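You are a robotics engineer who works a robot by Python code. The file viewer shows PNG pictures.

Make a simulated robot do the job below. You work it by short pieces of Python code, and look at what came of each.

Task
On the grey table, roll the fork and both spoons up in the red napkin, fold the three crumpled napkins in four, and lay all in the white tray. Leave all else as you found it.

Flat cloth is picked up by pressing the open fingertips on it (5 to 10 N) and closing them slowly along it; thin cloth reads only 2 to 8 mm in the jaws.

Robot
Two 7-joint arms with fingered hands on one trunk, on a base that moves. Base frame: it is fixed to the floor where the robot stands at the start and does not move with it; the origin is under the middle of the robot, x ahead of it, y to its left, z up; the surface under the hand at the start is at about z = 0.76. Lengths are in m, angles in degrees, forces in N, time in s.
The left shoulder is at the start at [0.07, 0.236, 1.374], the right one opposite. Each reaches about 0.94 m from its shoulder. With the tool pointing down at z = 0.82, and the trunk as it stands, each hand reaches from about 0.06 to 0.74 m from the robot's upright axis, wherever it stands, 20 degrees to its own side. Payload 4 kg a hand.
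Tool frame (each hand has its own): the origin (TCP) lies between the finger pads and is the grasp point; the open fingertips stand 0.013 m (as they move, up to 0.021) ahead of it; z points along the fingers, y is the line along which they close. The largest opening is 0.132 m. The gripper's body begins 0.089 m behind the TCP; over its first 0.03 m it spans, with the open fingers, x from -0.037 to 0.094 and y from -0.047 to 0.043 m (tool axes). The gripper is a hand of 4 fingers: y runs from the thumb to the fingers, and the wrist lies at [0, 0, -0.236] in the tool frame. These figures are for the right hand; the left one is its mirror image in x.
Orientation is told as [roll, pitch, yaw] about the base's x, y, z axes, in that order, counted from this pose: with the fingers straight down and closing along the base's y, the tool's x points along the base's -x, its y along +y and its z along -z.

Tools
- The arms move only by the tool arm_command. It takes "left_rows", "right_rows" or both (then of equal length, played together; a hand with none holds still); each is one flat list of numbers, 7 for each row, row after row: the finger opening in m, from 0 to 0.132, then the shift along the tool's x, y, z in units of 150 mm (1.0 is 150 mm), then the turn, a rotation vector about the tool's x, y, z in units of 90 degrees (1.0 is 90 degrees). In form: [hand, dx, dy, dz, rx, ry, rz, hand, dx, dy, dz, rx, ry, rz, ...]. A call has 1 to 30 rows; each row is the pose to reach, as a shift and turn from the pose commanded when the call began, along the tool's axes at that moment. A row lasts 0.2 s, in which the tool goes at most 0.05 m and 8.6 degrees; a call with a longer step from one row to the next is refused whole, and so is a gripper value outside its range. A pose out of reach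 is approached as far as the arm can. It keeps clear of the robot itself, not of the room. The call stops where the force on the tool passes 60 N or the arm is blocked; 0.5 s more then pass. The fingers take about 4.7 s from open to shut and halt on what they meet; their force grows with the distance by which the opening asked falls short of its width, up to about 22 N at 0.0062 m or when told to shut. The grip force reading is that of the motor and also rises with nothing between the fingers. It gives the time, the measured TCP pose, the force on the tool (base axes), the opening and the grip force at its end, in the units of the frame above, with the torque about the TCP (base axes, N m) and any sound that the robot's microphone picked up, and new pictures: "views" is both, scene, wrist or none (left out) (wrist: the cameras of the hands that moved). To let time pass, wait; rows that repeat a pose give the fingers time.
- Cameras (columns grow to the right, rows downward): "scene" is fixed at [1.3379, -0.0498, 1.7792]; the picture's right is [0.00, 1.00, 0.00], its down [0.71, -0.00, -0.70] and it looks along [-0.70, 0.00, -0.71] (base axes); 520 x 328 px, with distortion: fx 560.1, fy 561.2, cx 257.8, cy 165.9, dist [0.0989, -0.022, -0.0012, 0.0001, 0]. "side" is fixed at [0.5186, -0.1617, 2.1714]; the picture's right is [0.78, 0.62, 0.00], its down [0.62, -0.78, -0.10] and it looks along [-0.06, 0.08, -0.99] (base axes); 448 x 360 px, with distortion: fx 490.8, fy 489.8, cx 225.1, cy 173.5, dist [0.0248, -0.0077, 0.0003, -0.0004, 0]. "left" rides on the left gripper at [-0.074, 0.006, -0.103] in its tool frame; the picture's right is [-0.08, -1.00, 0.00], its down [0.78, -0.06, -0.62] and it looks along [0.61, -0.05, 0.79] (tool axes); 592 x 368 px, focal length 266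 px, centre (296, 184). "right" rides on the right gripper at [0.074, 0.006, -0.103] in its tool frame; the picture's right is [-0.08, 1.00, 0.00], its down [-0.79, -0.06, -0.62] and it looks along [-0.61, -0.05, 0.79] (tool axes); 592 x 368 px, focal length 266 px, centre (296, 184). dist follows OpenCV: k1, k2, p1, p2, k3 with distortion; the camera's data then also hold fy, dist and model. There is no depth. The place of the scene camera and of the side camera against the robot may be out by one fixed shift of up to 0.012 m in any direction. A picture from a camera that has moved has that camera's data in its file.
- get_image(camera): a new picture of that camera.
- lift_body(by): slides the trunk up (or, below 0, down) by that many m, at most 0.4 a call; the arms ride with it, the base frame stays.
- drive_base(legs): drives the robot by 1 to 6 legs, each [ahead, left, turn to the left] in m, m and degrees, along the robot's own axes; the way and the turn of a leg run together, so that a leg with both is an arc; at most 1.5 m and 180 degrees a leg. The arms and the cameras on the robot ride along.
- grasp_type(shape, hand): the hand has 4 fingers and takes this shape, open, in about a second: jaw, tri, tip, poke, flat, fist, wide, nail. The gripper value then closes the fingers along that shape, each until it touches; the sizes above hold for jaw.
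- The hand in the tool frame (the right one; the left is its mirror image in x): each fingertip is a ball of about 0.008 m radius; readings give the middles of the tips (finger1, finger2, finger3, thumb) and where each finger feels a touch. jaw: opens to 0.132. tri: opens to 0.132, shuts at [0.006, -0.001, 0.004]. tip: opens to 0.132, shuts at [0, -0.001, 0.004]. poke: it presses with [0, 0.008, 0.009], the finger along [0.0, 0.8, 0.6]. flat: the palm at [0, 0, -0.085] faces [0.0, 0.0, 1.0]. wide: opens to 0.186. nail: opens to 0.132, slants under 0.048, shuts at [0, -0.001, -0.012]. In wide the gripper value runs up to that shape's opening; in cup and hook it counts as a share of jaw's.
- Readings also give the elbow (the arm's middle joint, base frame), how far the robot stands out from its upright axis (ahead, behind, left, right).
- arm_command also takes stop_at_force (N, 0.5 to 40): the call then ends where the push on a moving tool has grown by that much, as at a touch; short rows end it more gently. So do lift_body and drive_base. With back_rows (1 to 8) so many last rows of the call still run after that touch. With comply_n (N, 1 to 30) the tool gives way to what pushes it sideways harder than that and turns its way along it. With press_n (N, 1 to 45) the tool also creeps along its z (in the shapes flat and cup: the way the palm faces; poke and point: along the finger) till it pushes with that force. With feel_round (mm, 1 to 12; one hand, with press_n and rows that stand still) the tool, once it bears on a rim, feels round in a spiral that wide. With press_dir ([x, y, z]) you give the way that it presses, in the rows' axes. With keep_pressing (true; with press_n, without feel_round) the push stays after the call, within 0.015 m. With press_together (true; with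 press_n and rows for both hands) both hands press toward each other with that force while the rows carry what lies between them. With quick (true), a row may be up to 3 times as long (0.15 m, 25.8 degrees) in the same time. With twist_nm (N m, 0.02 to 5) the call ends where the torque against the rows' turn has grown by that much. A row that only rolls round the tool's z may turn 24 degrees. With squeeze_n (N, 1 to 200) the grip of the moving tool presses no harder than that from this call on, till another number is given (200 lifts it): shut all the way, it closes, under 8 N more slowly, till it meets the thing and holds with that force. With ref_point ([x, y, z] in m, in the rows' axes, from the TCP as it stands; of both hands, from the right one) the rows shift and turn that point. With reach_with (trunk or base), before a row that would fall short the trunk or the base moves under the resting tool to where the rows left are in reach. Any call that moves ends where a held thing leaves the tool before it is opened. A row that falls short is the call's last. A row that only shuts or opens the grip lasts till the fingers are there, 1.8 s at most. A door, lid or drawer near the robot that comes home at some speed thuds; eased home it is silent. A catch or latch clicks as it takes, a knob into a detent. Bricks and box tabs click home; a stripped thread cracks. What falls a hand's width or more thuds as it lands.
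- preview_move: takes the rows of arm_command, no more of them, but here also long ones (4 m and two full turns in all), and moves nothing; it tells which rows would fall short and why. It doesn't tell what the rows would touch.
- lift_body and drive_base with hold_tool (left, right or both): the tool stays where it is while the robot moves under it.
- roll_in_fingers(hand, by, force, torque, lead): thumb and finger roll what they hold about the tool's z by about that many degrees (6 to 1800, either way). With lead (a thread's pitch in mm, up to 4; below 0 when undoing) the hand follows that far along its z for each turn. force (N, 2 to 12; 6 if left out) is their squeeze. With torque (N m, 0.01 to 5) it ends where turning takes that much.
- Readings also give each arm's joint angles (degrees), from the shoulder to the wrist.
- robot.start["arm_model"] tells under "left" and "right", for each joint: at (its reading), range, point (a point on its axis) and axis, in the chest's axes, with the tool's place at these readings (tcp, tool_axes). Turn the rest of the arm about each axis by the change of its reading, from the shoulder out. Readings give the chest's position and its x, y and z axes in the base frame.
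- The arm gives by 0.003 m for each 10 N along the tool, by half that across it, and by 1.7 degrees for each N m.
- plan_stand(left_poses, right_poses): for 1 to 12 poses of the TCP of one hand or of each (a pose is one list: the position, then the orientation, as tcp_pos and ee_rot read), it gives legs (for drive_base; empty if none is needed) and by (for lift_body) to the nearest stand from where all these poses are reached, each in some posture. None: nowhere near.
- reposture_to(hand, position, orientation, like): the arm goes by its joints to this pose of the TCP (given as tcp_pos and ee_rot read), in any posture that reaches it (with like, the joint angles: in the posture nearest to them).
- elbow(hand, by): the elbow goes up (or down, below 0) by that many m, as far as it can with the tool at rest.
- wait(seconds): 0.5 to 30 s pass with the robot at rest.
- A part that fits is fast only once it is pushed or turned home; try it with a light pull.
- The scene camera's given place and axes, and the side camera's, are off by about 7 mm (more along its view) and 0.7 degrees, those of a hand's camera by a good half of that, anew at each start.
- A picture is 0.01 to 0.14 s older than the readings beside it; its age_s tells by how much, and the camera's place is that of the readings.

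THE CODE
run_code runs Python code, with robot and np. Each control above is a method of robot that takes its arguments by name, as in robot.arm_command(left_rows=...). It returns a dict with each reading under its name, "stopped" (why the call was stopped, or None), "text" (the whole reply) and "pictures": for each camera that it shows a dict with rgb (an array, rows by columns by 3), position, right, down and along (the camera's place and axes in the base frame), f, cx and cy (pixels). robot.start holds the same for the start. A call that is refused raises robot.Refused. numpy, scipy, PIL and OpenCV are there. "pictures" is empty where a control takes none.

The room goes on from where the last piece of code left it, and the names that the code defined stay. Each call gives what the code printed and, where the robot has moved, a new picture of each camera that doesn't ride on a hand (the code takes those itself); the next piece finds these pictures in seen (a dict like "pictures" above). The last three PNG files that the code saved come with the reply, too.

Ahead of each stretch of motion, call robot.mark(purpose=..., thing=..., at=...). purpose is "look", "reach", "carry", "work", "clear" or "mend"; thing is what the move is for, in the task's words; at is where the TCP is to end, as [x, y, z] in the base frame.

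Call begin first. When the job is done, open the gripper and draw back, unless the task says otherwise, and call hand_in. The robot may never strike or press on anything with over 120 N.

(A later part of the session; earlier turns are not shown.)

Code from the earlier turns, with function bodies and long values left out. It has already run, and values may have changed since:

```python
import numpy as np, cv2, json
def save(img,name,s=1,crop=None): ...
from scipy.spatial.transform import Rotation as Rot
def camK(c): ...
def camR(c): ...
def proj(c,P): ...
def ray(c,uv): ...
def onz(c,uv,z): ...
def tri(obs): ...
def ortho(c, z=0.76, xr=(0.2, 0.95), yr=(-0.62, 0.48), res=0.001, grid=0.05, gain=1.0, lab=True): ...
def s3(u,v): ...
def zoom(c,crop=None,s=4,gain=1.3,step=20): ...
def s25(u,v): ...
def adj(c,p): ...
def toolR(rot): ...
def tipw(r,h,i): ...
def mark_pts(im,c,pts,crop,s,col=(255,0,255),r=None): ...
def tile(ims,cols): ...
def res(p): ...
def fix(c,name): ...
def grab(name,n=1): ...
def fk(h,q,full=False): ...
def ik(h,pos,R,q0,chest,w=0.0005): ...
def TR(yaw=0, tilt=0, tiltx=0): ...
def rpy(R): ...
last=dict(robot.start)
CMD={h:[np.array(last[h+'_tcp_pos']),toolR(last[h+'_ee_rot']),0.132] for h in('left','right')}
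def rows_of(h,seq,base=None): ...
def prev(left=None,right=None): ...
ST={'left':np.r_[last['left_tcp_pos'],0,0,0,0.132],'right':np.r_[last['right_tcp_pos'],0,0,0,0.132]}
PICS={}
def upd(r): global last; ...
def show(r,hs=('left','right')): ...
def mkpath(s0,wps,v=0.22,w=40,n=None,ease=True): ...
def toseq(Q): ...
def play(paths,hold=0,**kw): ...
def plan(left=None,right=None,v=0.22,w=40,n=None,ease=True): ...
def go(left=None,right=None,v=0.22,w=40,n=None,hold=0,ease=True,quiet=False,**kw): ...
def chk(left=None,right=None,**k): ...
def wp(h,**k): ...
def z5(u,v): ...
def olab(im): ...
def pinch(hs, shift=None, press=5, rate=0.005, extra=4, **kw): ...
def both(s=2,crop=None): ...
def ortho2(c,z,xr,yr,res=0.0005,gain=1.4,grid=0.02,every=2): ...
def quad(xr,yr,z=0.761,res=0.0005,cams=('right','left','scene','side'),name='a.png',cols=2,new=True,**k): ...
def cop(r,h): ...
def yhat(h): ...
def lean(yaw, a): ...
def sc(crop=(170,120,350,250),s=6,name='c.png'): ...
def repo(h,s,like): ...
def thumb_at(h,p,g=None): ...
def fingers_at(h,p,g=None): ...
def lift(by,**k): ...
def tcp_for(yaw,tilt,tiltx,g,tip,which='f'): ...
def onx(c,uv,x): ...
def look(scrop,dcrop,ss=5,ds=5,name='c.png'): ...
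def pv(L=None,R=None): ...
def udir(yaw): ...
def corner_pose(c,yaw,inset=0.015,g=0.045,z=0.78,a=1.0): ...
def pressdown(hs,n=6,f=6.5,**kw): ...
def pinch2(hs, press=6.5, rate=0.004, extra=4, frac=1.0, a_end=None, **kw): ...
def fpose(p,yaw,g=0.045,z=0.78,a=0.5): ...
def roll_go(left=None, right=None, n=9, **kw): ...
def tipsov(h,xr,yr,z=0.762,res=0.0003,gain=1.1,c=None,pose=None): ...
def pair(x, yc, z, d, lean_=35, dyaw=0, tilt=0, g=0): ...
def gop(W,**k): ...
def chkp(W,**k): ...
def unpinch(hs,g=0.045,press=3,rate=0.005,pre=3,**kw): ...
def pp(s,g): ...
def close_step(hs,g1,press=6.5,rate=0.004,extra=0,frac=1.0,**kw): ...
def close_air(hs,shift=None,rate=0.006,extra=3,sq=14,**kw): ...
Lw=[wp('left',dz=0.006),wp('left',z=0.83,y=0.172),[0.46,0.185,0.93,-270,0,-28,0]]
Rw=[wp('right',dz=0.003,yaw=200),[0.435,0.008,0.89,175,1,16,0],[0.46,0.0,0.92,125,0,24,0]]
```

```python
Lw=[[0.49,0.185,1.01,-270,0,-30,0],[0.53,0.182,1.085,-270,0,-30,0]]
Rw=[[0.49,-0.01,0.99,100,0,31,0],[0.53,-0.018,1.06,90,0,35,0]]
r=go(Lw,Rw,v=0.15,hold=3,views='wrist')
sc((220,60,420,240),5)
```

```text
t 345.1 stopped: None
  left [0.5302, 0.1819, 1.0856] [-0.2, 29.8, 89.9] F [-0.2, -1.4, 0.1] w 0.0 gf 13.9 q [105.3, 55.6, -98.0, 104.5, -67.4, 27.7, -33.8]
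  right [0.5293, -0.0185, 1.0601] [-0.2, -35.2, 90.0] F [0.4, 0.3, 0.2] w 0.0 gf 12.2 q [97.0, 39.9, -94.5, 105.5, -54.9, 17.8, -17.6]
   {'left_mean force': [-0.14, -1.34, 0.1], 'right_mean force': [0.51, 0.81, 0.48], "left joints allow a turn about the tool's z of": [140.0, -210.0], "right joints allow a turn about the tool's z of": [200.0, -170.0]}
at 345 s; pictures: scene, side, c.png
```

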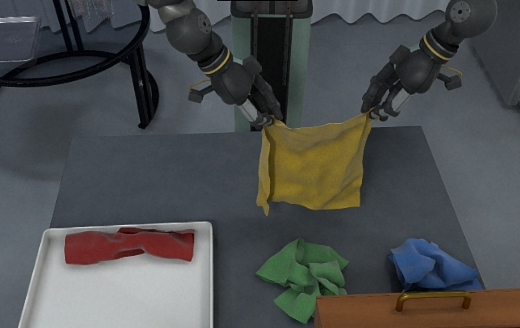

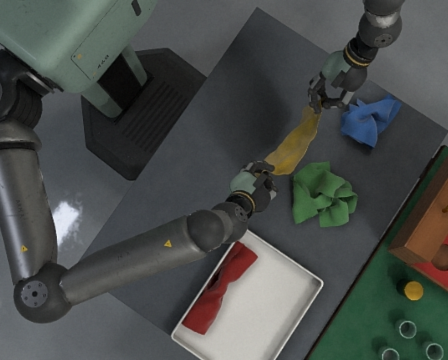

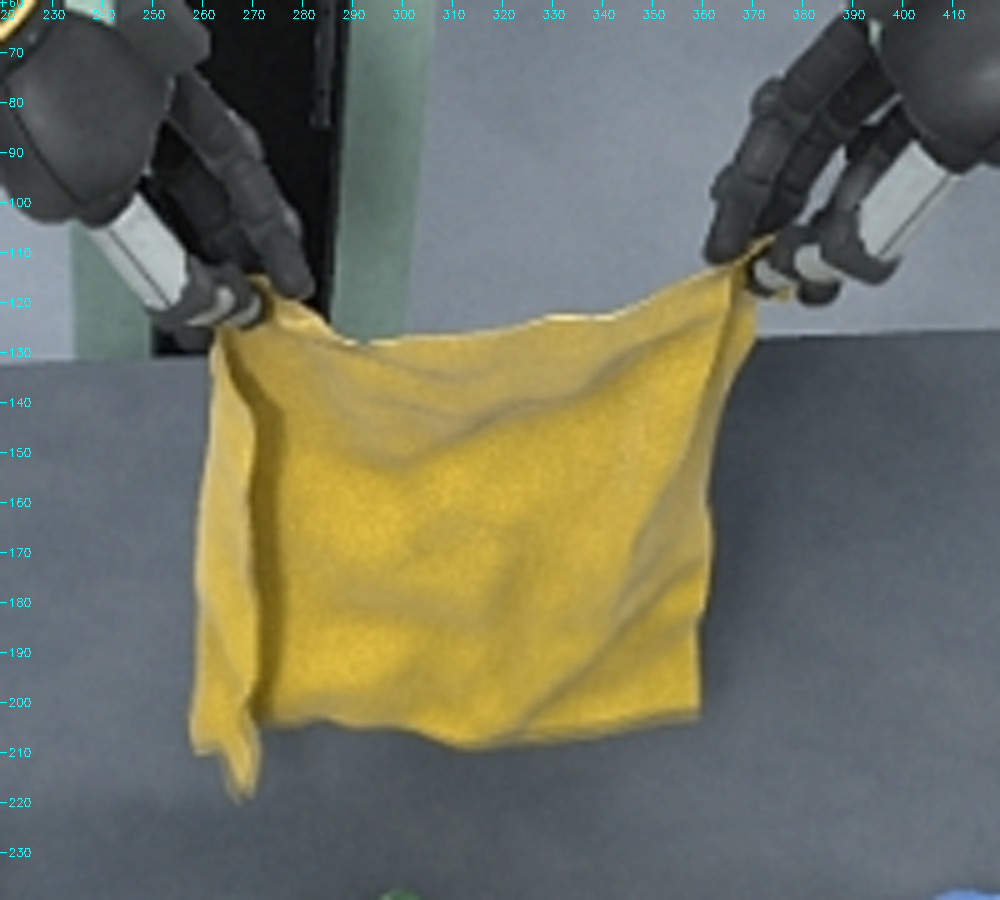

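```python
Lw=[[0.55,0.19,1.085,-270,0,-30,0]]
Rw=[[0.55,-0.03,1.065,55,0,35,0]]
r=go(Lw,Rw,v=0.06,w=30,hold=3,views='wrist')
sc((220,60,420,240),5)
```

```text
t 350.7 stopped: None
  left [0.5496, 0.1897, 1.0845] [-0.1, 30.3, 89.9] F [-0.2, -2.3, 0.2] w 0.0 gf 14.7 q [105.4, 53.9, -98.6, 99.2, -68.2, 29.6, -37.3]
  right [0.55, -0.0301, 1.065] [21.8, -28.0, 49.4] F [0.5, 1.8, 0.6] w 0.0 gf 11.4 q [96.1, 39.2, -91.6, 100.5, -58.9, 20.1, 13.5]
   {'left_mean force': [-0.18, -2.28, 0.15], 'right_mean force': [0.47, 1.77, 0.56], "left joints allow a turn about the tool's z of": [140.0, -210.0], "right joints allow a turn about the tool's z of": [160.0, -210.0]}
at 351 s; pictures: scene, side, c.png
```

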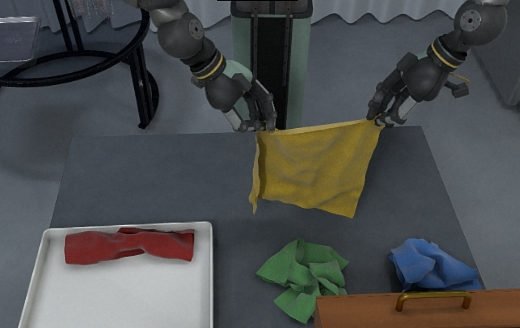

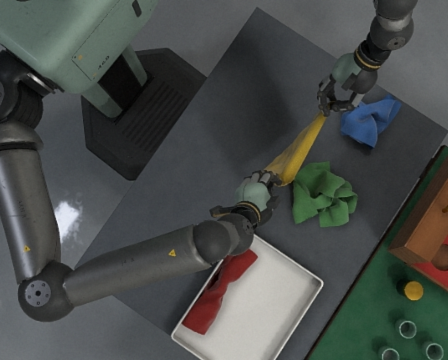

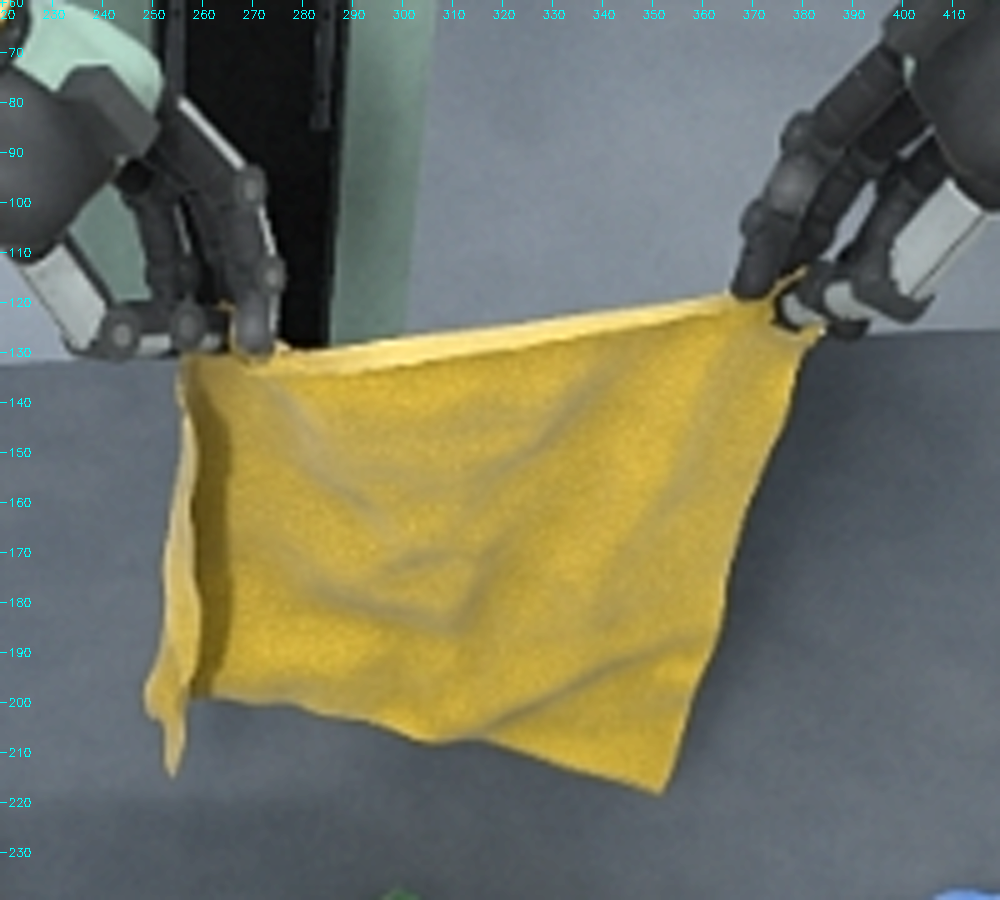

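```python
Lw=[[0.572,0.188,1.055,-270,0,-30,0],[0.545,0.19,1.005,-270,0,-30,0],[0.43,0.19,0.895,-270,-8,-27,0],[0.335,0.19,0.82,-270,-18,-22,0],[0.29,0.19,0.795,-270,-24,-18,0]]
Rw=[[0.572,-0.028,1.058,30,0,35,0],[0.545,-0.026,1.008,30,0,35,0],[0.43,-0.026,0.898,40,-6,30,0],[0.34,-0.028,0.822,60,-12,24,0],[0.30,-0.03,0.797,70,-16,18,0]]
chk(Lw,Rw)
robot.mark(purpose='work',thing='yellow napkin',at=[0.295,0.08,0.795])
r=go(Lw[:3],Rw[:3],v=0.12,w=30,views='wrist')
look((220,90,400,240),(190,70,330,210),4,5)
```

```text
15 rows: ['every row is in reach']
t 355.1 stopped: None
  left [0.4291, 0.19, 0.8953] [-7.7, 26.7, 90.1] F [-0.3, -1.3, 0.2] w 0.0 gf 14.5 q [83.7, 68.0, -106.4, 124.7, -46.4, -4.7, -37.7]
  right [0.4296, -0.0261, 0.8983] [20.9, -22.7, 33.9] F [0.3, 0.9, 0.7] w 0.0 gf 11.9 q [76.3, 43.9, -97.5, 121.5, -48.9, -14.0, 29.9]
   {"left joints allow a turn about the tool's z of": [130.0, -210.0], "right joints allow a turn about the tool's z of": [140.0, -210.0]}
at 355 s; pictures: scene, side, c.png
```

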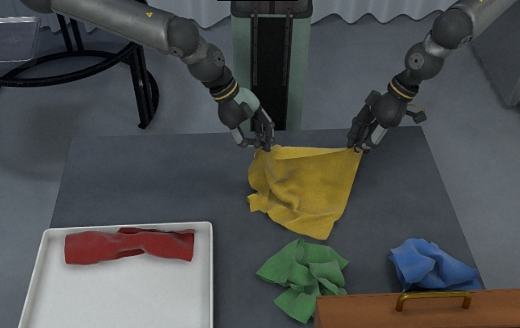

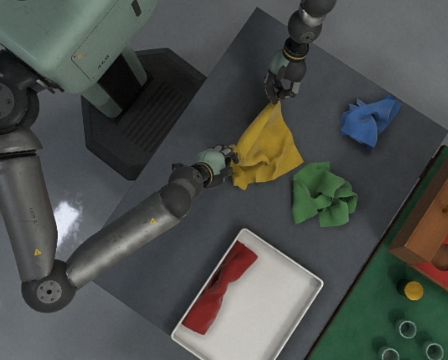

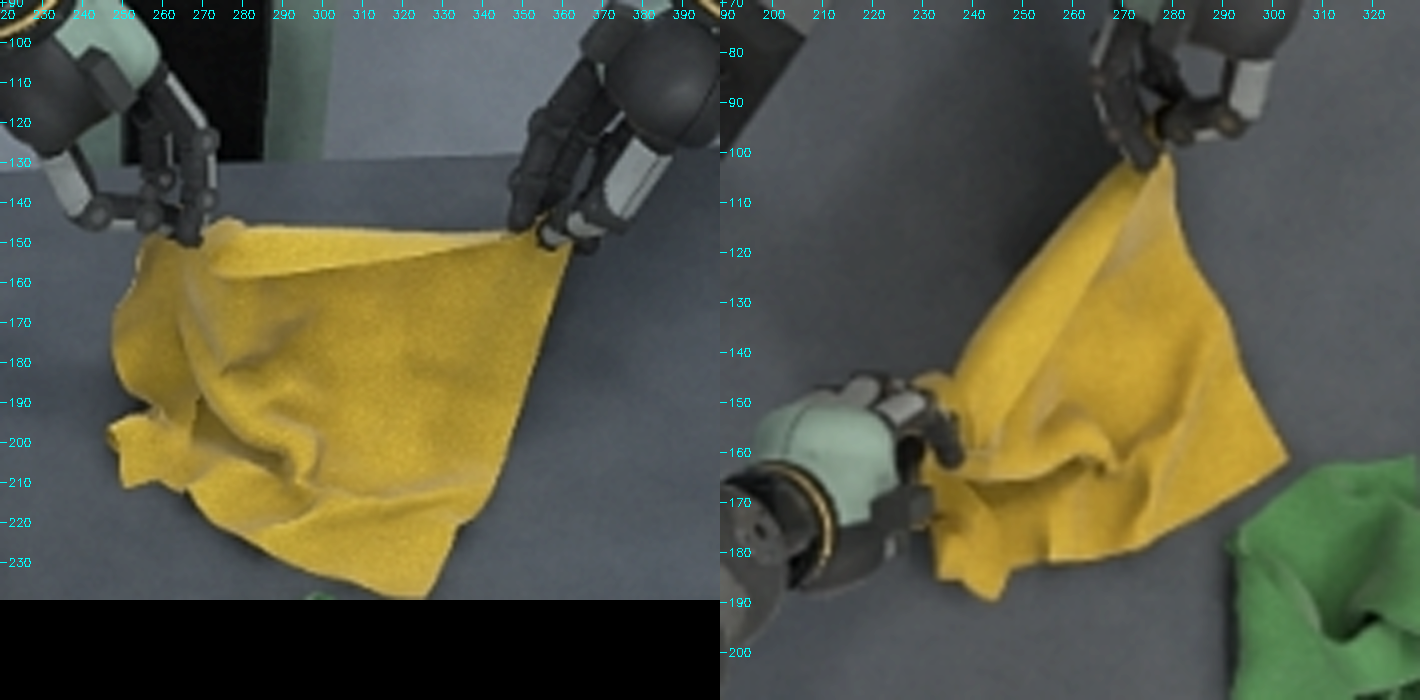

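```python
Lw=[[0.335,0.195,0.83,-270,-18,-22,0],[0.28,0.198,0.797,-270,-24,-18,0]]
Rw=[[0.335,-0.026,0.83,65,-12,24,0],[0.285,-0.028,0.797,85,-16,18,0]]
r=go(Lw,Rw,v=0.12,w=30,views='wrist')
both()
quad((0.22,0.62),(-0.12,0.28),0.762,0.0006,name='b.png',gain=1.3,cams=('scene','side'))
```

```text
t 357.8 stopped: None
  left [0.2804, 0.1982, 0.7968] [-24.2, 18.3, 90.2] F [-0.1, -1.9, 0.2] w 0.0 gf 13.8 q [47.6, 74.6, -121.9, 138.6, 15.3, -45.3, -87.8]
  right [0.2854, -0.0288, 0.7961] [-14.8, -19.3, 85.4] F [-0.3, 1.3, 0.7] w 0.0 gf 11.8 q [64.9, 30.4, -117.0, 131.9, -45.6, -59.3, -4.7]
   {"left joints allow a turn about the tool's z of": [80.0, -260.0], "right joints allow a turn about the tool's z of": [360.0, -190.0]}
at 358 s; pictures: scene, side, a.png, b.png
```

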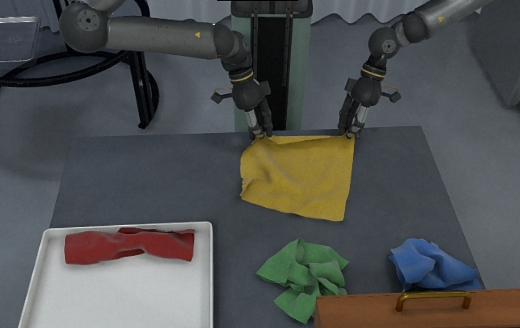

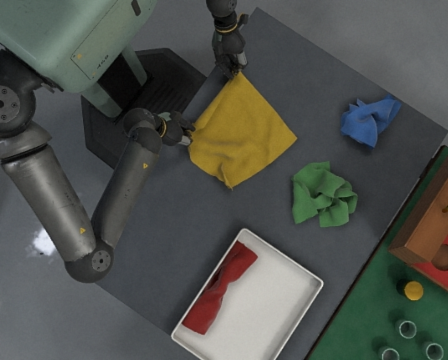

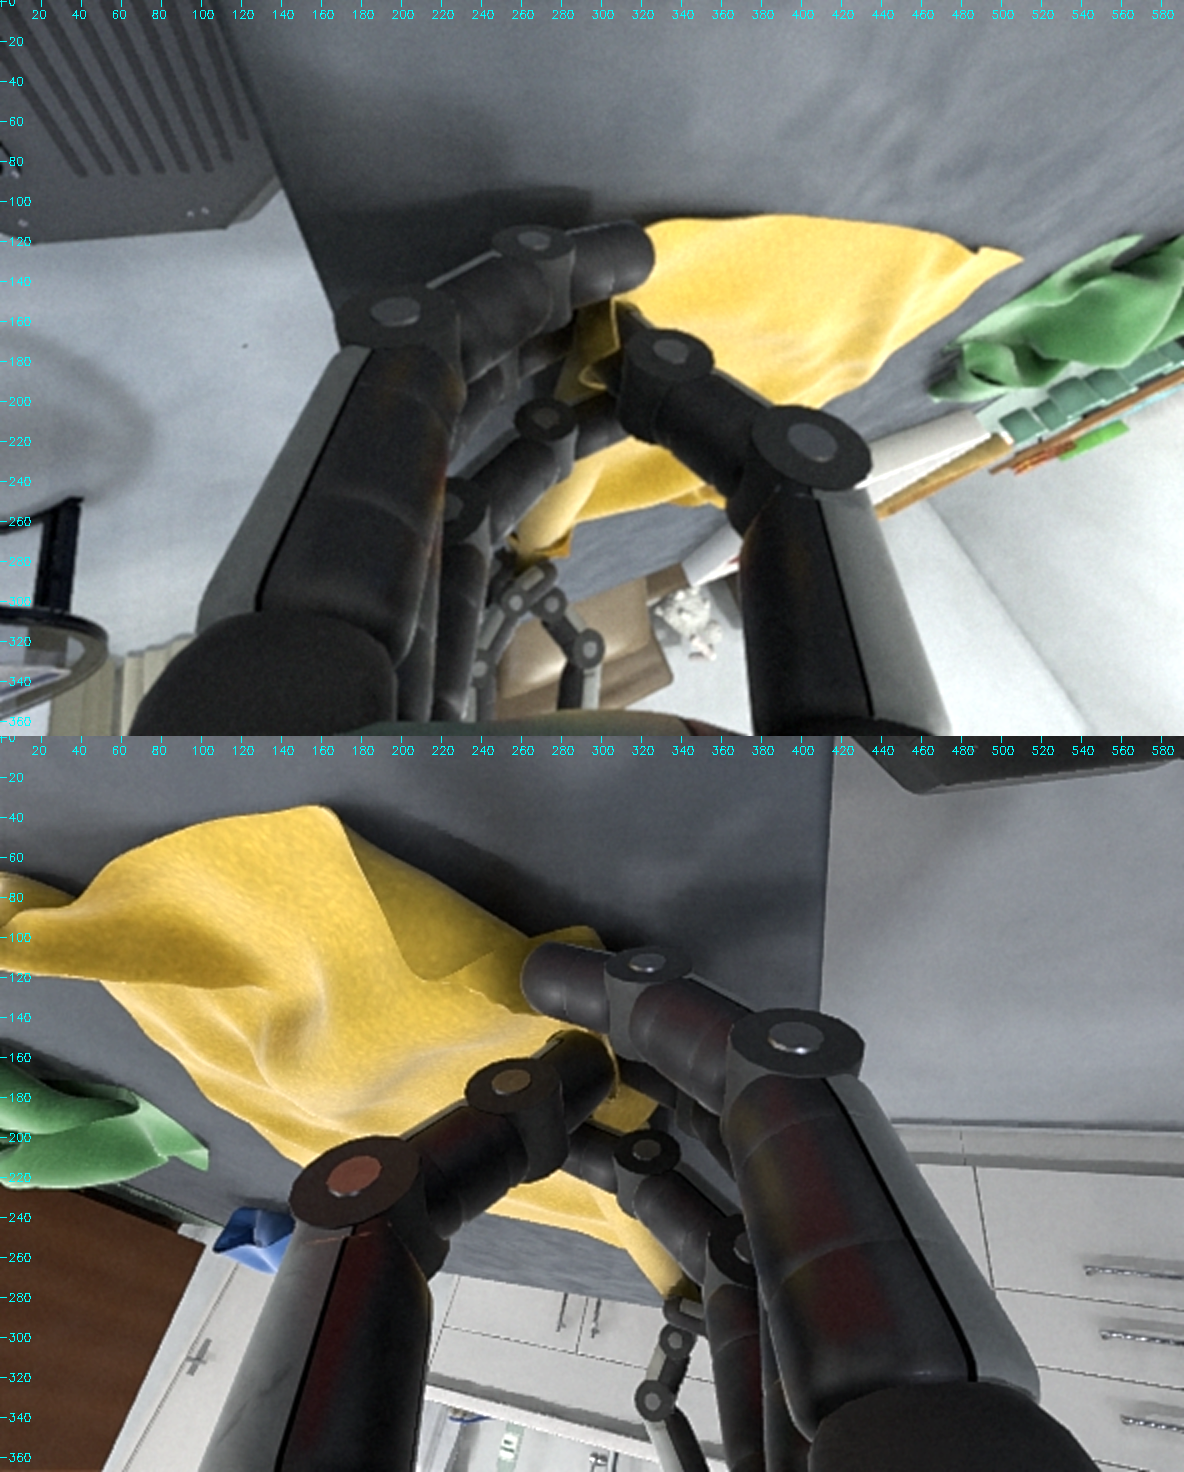

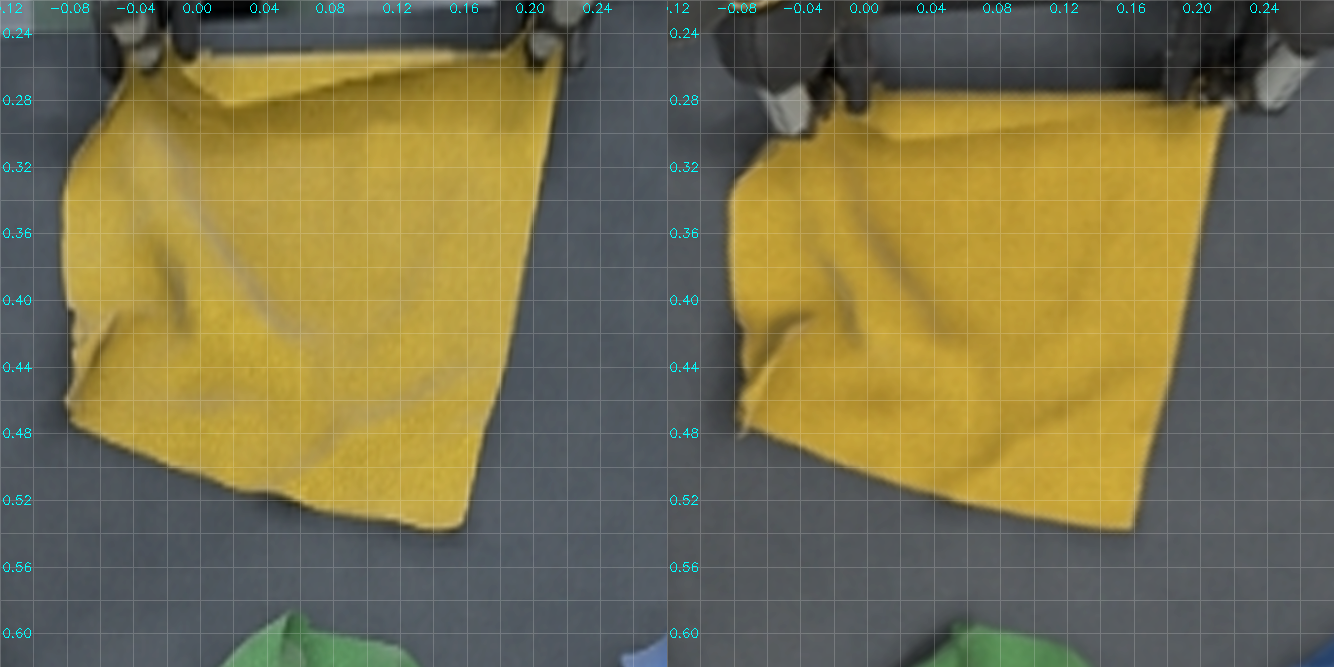

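```python
print(last['left_elbow'],last['right_elbow'])
robot.mark(purpose='clear',thing='yellow napkin',at=[0.28,0.08,0.82])
r=go([wp('left',dz=-0.008,dx=-0.012,g=0.03)],[wp('right',dz=-0.008,dx=-0.012,g=0.03)],n=6,quiet=True)
robot.mark(purpose='reach',thing='yellow napkin',at=[0.367,0.057,0.78])
Lw=[wp('left',dz=0.035,dx=-0.012,dy=0.008,g=0.046),[0.32,0.19,0.85,-278,-8,-8,0.046],[0.391,0.165,0.835,-283,0,0,0.046]]
Rw=[wp('right',dz=0.035,dx=-0.012,dy=-0.008,g=0.046),[0.30,-0.045,0.85,80,-5,8,0.046],[0.343,-0.05,0.835,77,0,0,0.046]]
chk(Lw,Rw)
r=go(Lw,Rw,views='wrist'); print(last['left_elbow'],last['right_elbow'])
both()
quad((0.20,0.60),(-0.14,0.26),0.762,0.0006,name='b.png',gain=1.2)
```

```text
[0.1459, 0.5632, 1.196] [0.348, -0.387, 1.1421]
8 rows: ['left hand would fall short: row 3, 4, 5 (row 3: joint 3, 4 at its end (1 is at the shoulder); short by 0.027 m and 7.0 degrees; another posture of the arm reaches the last pose; with reach_with the robot looks for a place from which the rows are in reach)']
t 361.3 stopped: None
  left [0.2569, 0.2064, 0.8205] [-23.9, 18.0, 90.1] F [-0.1, -1.5, 0.2] w 0.0454 gf 0.1 q [65.2, 75.4, -146.3, 143.7, 25.9, -45.5, -93.7]
  right [0.2677, -0.0391, 0.8368] [-12.1, -17.7, 84.0] F [-0.3, 1.0, 0.9] w 0.0454 gf 0.1 q [68.6, 25.7, -112.1, 138.9, -69.7, -55.1, 22.4]
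   {'left hand out of reach, approached as far as the arm can': 'row 3 (row 3: joint 3, 4 at its end (1 is at the shoulder); short by 0.027 m and 7.0 degrees)', "left joints allow a turn about the tool's z of": [80.0, -260.0], "right joints allow a turn about the tool's z of": [150.0, -200.0]}
[0.154, 0.5671, 1.2219] [0.3689, -0.36, 1.1589]
at 361 s; pictures: scene, side, a.png, b.png
```

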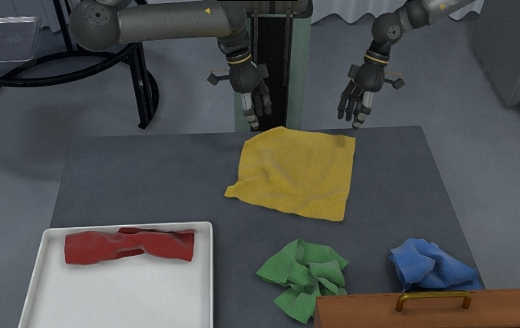

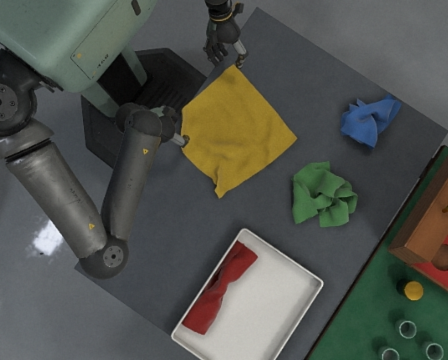

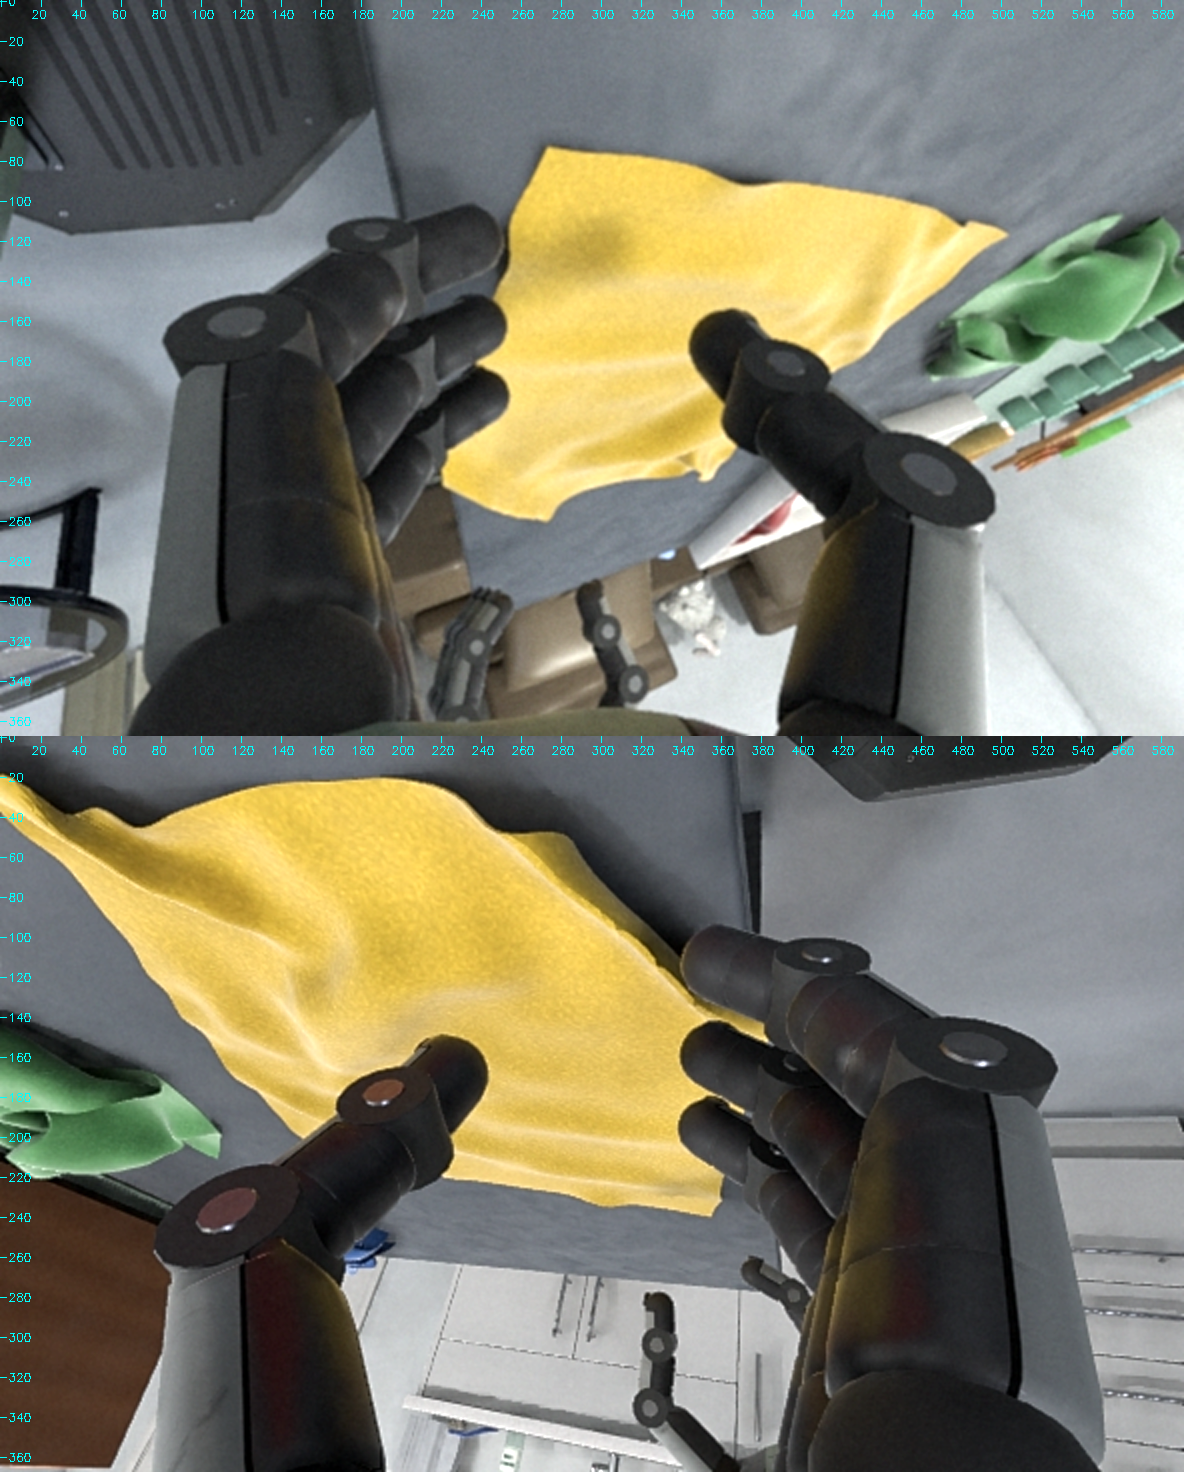

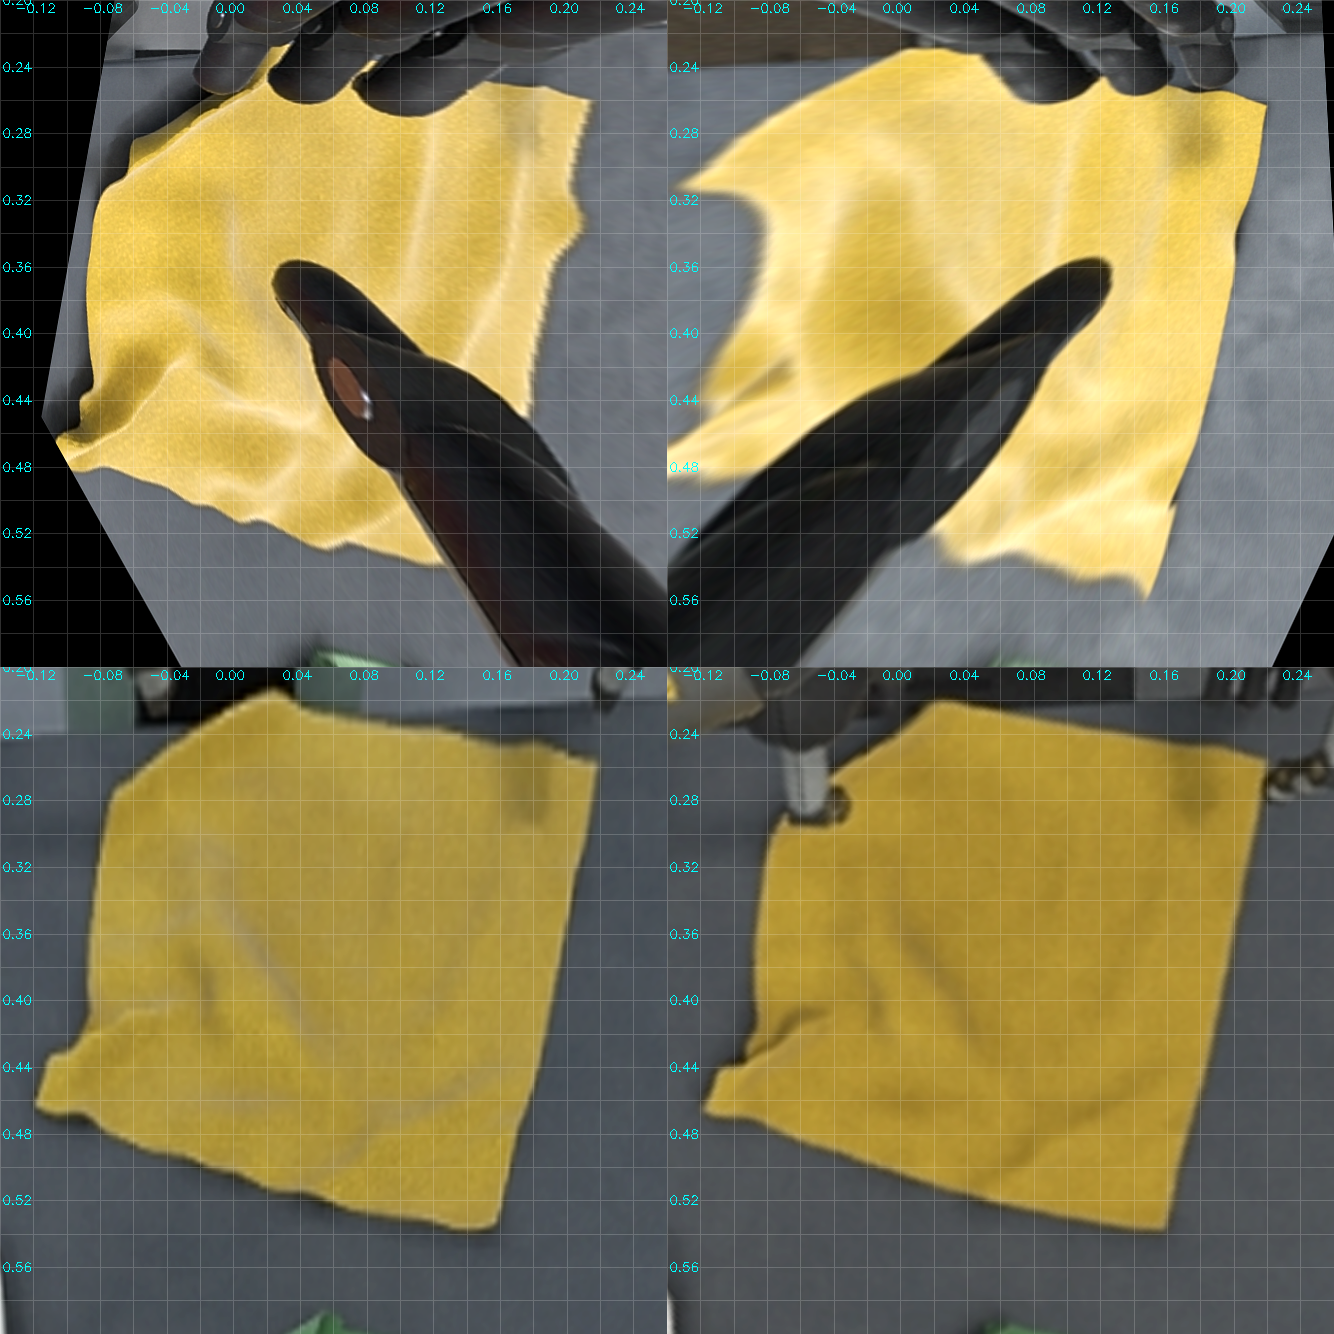

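```python
def okp(left=None,right=None,**k):
    ps=plan(left,right,**{a:b for a,b in k.items() if a in('v','w','n','ease')}); kw={}
    for h,Q in ps.items():
        ii=np.unique(np.linspace(0,len(Q)-1,min(len(Q),30)).round().astype(int)); kw[h]=toseq(Q[ii])
    t=prev(**kw)['text']; ok='every row is in reach' in t
    if not ok: print('PREVIEW:',[l for l in t.split('\n') if 'fingertips' not in l])
    return ok
def gos(left=None,right=None,**k):
    if not okp(left,right,**k): raise RuntimeError('preview failed; nothing moved')
    r=go(left,right,**k)
    if r['stopped'] or any(('out of reach' in a or 'leant' in a) for a in r): print('!!!',r['stopped'],[a for a in r if 'out of reach' in a or 'leant' in a])
    return r
ST['left'][3:6]=[-270,-24,-18]; ST['right'][3:6]=[84,-13.5,16]
print(okp([[0.394,0.16,0.835,-282,0,0,0.046]]))
print(okp([[0.29,0.20,0.83,-272,-14,-12,0.046],[0.394,0.16,0.835,-282,0,0,0.046]]))
print(okp(None,[[0.347,-0.052,0.835,78,0,0,0.046]]))
```

```text
True
PREVIEW: ['left hand would fall short: row 2 (row 2: joint 3, 4 at its end (1 is at the shoulder); short by 0.013 m and 5.0 degrees; another posture of the arm reaches the last pose; with reach_with the robot looks for a place from which the rows are in reach)']
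False
True
at 361 s; pictures: scene, side
```

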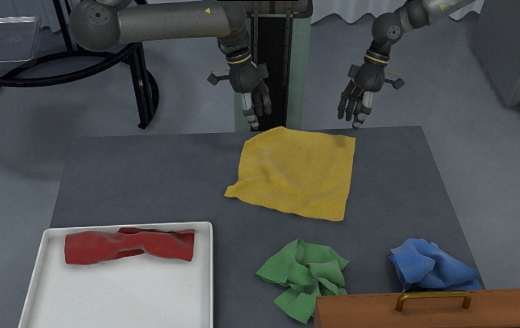

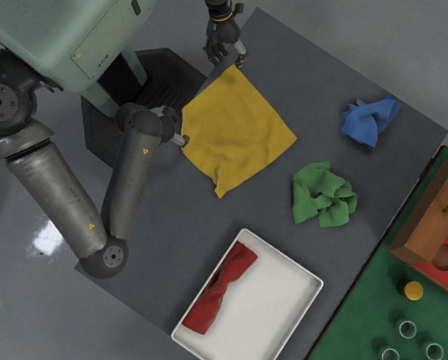

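```python
sL=np.array([0.394,0.160,0.782]+lean(-282,1.0)+[0.048]); sR=np.array([0.347,-0.052,0.780]+lean(78,1.0)+[0.048])
a=sL.copy(); a[2]=0.825; b=sR.copy(); b[2]=0.825
r=gos([a],[b],views='wrist'); print(last['left_elbow'],last['right_elbow'])
save(tile([tipsov('right',(0.24,0.50),(-0.14,0.04),pose=sR,res=0.0004),tipsov('left',(0.26,0.52),(0.06,0.24),pose=sL,res=0.0004)],2),'a.png')
```

```text
t 363.7 stopped: None
  left [0.3939, 0.1591, 0.8248] [1.1, 0.0, 78.0] F [-0.3, -1.0, 0.2] w 0.0478 gf 0.0 q [89.4, 34.0, -119.7, 117.9, -63.5, -13.2, -21.2]
  right [0.3469, -0.0524, 0.8251] [1.0, 0.0, 78.0] F [0.0, 0.6, 0.4] w 0.0469 gf 0.0 q [82.0, 18.1, -111.3, 117.5, -71.7, -16.8, 20.0]
   {"left joints allow a turn about the tool's z of": [160.0, -200.0], "right joints allow a turn about the tool's z of": [150.0, -200.0]}
[0.373, 0.407, 1.2691] [0.4042, -0.316, 1.2289]
at 364 s; pictures: scene, side, a.png
```

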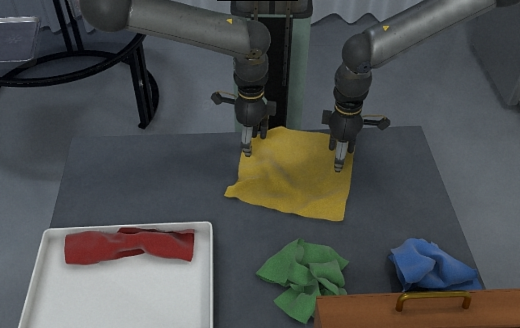

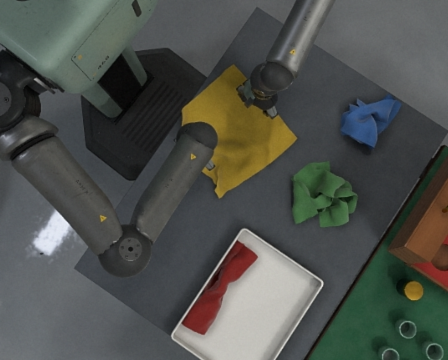

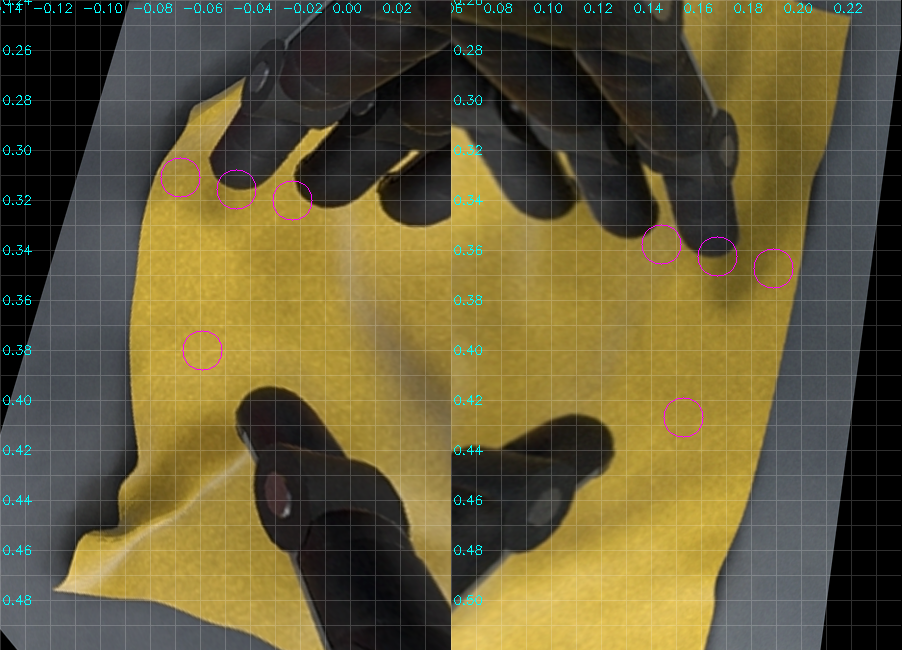

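```python
sL[0]+=0.004; sR[0]+=0.004; sL[6]=sR[6]=0.052
r=go([sL],[sR],v=0.12,quiet=True)
r=pressdown(['left','right'],6,7)
r=close_step(['left','right'],0.0,press=7,extra=4,views='wrist')
both()
```

```text
t 366.7 stopped: None
  left [0.3977, 0.1603, 0.7748] [0.6, 0.0, 78.1] F [-0.7, -0.3, 7.9] w 0.0515 gf 0.1 q [83.4, 32.5, -121.6, 111.3, -58.7, -17.0, -26.4]
  right [0.3506, -0.0522, 0.7734] [0.8, 0.0, 78.0] F [-0.1, -0.2, 6.9] w 0.0515 gf 0.0 q [76.5, 17.1, -114.5, 110.2, -67.0, -21.1, 13.4]
   {'left_mean force': [-0.27, -0.57, 4.32], 'left_touch': [None, None, None, [0.0001, -0.0392, 0.0135]], 'right_mean force': [0.14, 0.15, 4.48], 'right_touch': [None, None, None, [0.0009, -0.0407, 0.0144]], "left joints allow a turn about the tool's z of": [150.0, -200.0], "right joints allow a turn about the tool's z of": [160.0, -200.0]}
left z 0.7738 w 0.0061 gf 12.3 F [-0.9 -0.2  7.2] Fy_tool 0.8 cop [-0.025  0.012] touch [] tipz [0.0032, 0.0046, 0.0032, 0.0003]
right z 0.772 w 0.0074 gf 11.5 F [-1.8  0.7  7.5] Fy_tool 1.9 cop [0.018 0.002] touch [] tipz [0.0037, 0.0043, 0.0019, -0.0001]
None []
at 371 s; pictures: scene, side, a.png
```

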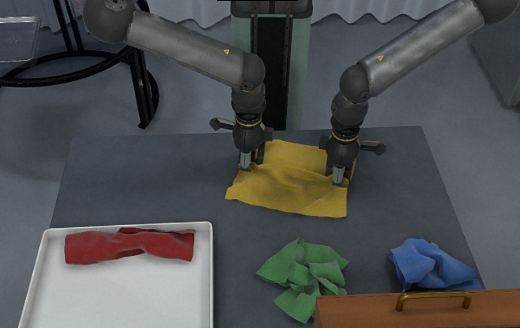

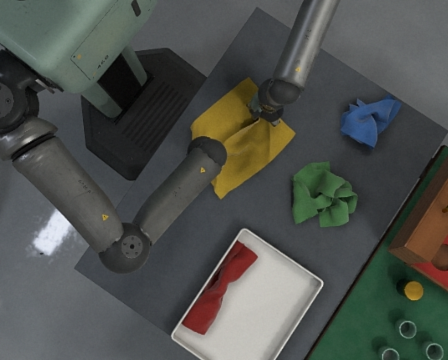

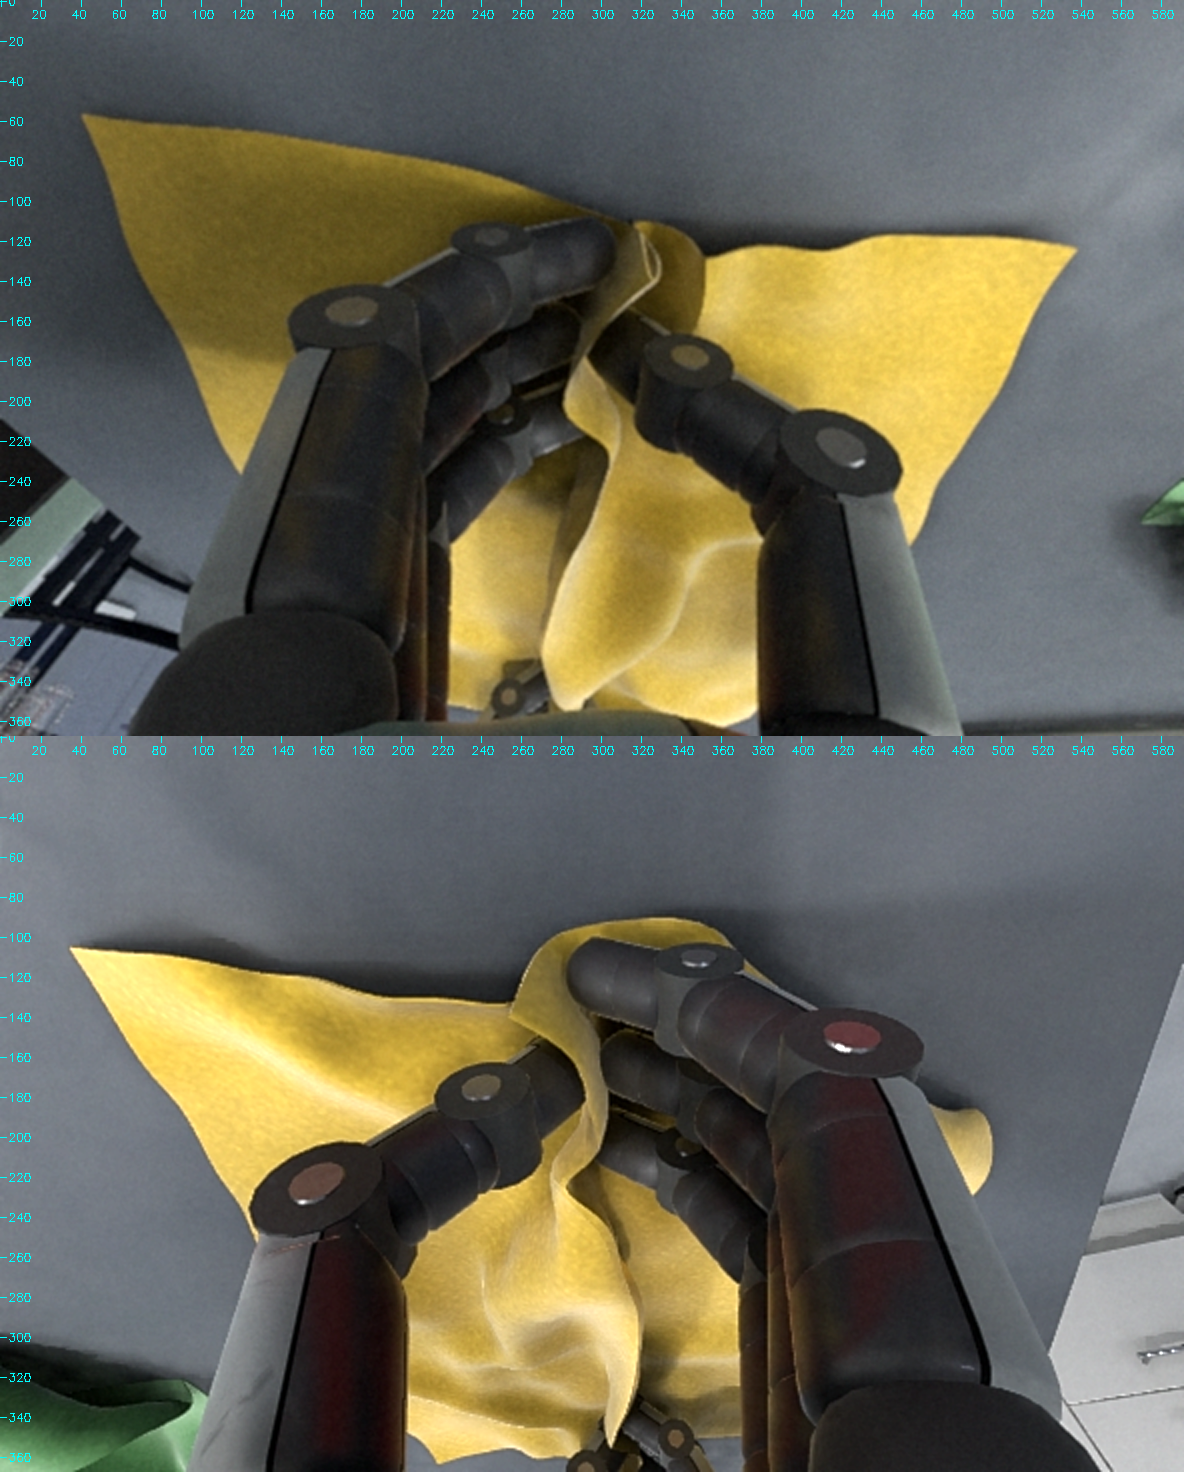

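```python
def pr(c,z,d,ang,out=0,fwd=0,g=0,zl=0.0015):
    # pair with centre c, yaw ang (90: side by side); out: wrists lean apart; fwd>0: wrists lean to the fingers' side
    u=np.array([np.cos(np.radians(ang)),np.sin(np.radians(ang))]); f=udir(ang); res=[]
    for sgn,yw,dz in((1,ang-360,zl),(-1,ang,0)):
        w=sgn*u*np.tan(np.radians(out))+f*np.tan(np.radians(fwd)); w=np.r_[w,1]; w/=np.linalg.norm(w)
        Rt=Rot.from_rotvec(np.cross([0,0,1],w)/max(np.hypot(w[0],w[1]),1e-9)*np.arccos(w[2])).as_matrix()@Rot.from_euler('z',ang,degrees=True).as_matrix()
        e=Rot.from_matrix(Rt).as_euler('zyx',degrees=True)
        y_=yw+((e[0]-ang+180)%360-180)
        p=np.array(c)+sgn*u*d/2
        res.append([p[0],p[1],z+dz,y_,e[1],e[2],g])
    return res
def gosp(W,**k): return gos([w[0] for w in W],[w[1] for w in W],**k)
pl,prr=CMD['left'][0],CMD['right'][0]; d0=np.linalg.norm((pl-prr)[:2]); c0=(pl+prr)[:2]/2; print(d0,c0)
robot.mark(purpose='work',thing='yellow napkin',at=[0.41,0.02,0.94])
W=[pr(c0,0.82,d0,78),pr((0.41,0.03),0.94,d0+0.002,70)]
r=gosp(W,v=0.15,hold=2,views='wrist')
both()
sc((210,80,380,220),6)
```

```text
0.2165616771268638 [0.3993 0.0488]
t 373.1 stopped: None
  left [0.4478, 0.1324, 0.9385] [0.0, 0.1, 69.8] F [-0.3, -0.8, -0.1] w 0.0 gf 11.5 q [104.6, 30.7, -115.0, 117.2, -68.9, 3.3, -25.9]
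  right [0.3735, -0.0729, 0.9367] [0.1, 0.1, 70.3] F [-0.2, 1.1, -0.1] w 0.0043 gf 12.2 q [102.8, 21.6, -111.3, 126.7, -69.8, -0.2, 32.6]
   {'left_mean force': [-0.29, -1.04, 0.11], 'right_mean force': [-0.18, 0.96, 0.02], "left joints allow a turn about the tool's z of": [150.0, -200.0], "right joints allow a turn about the tool's z of": [140.0, -210.0]}
at 374 s; pictures: scene, side, a.png, c.png
```

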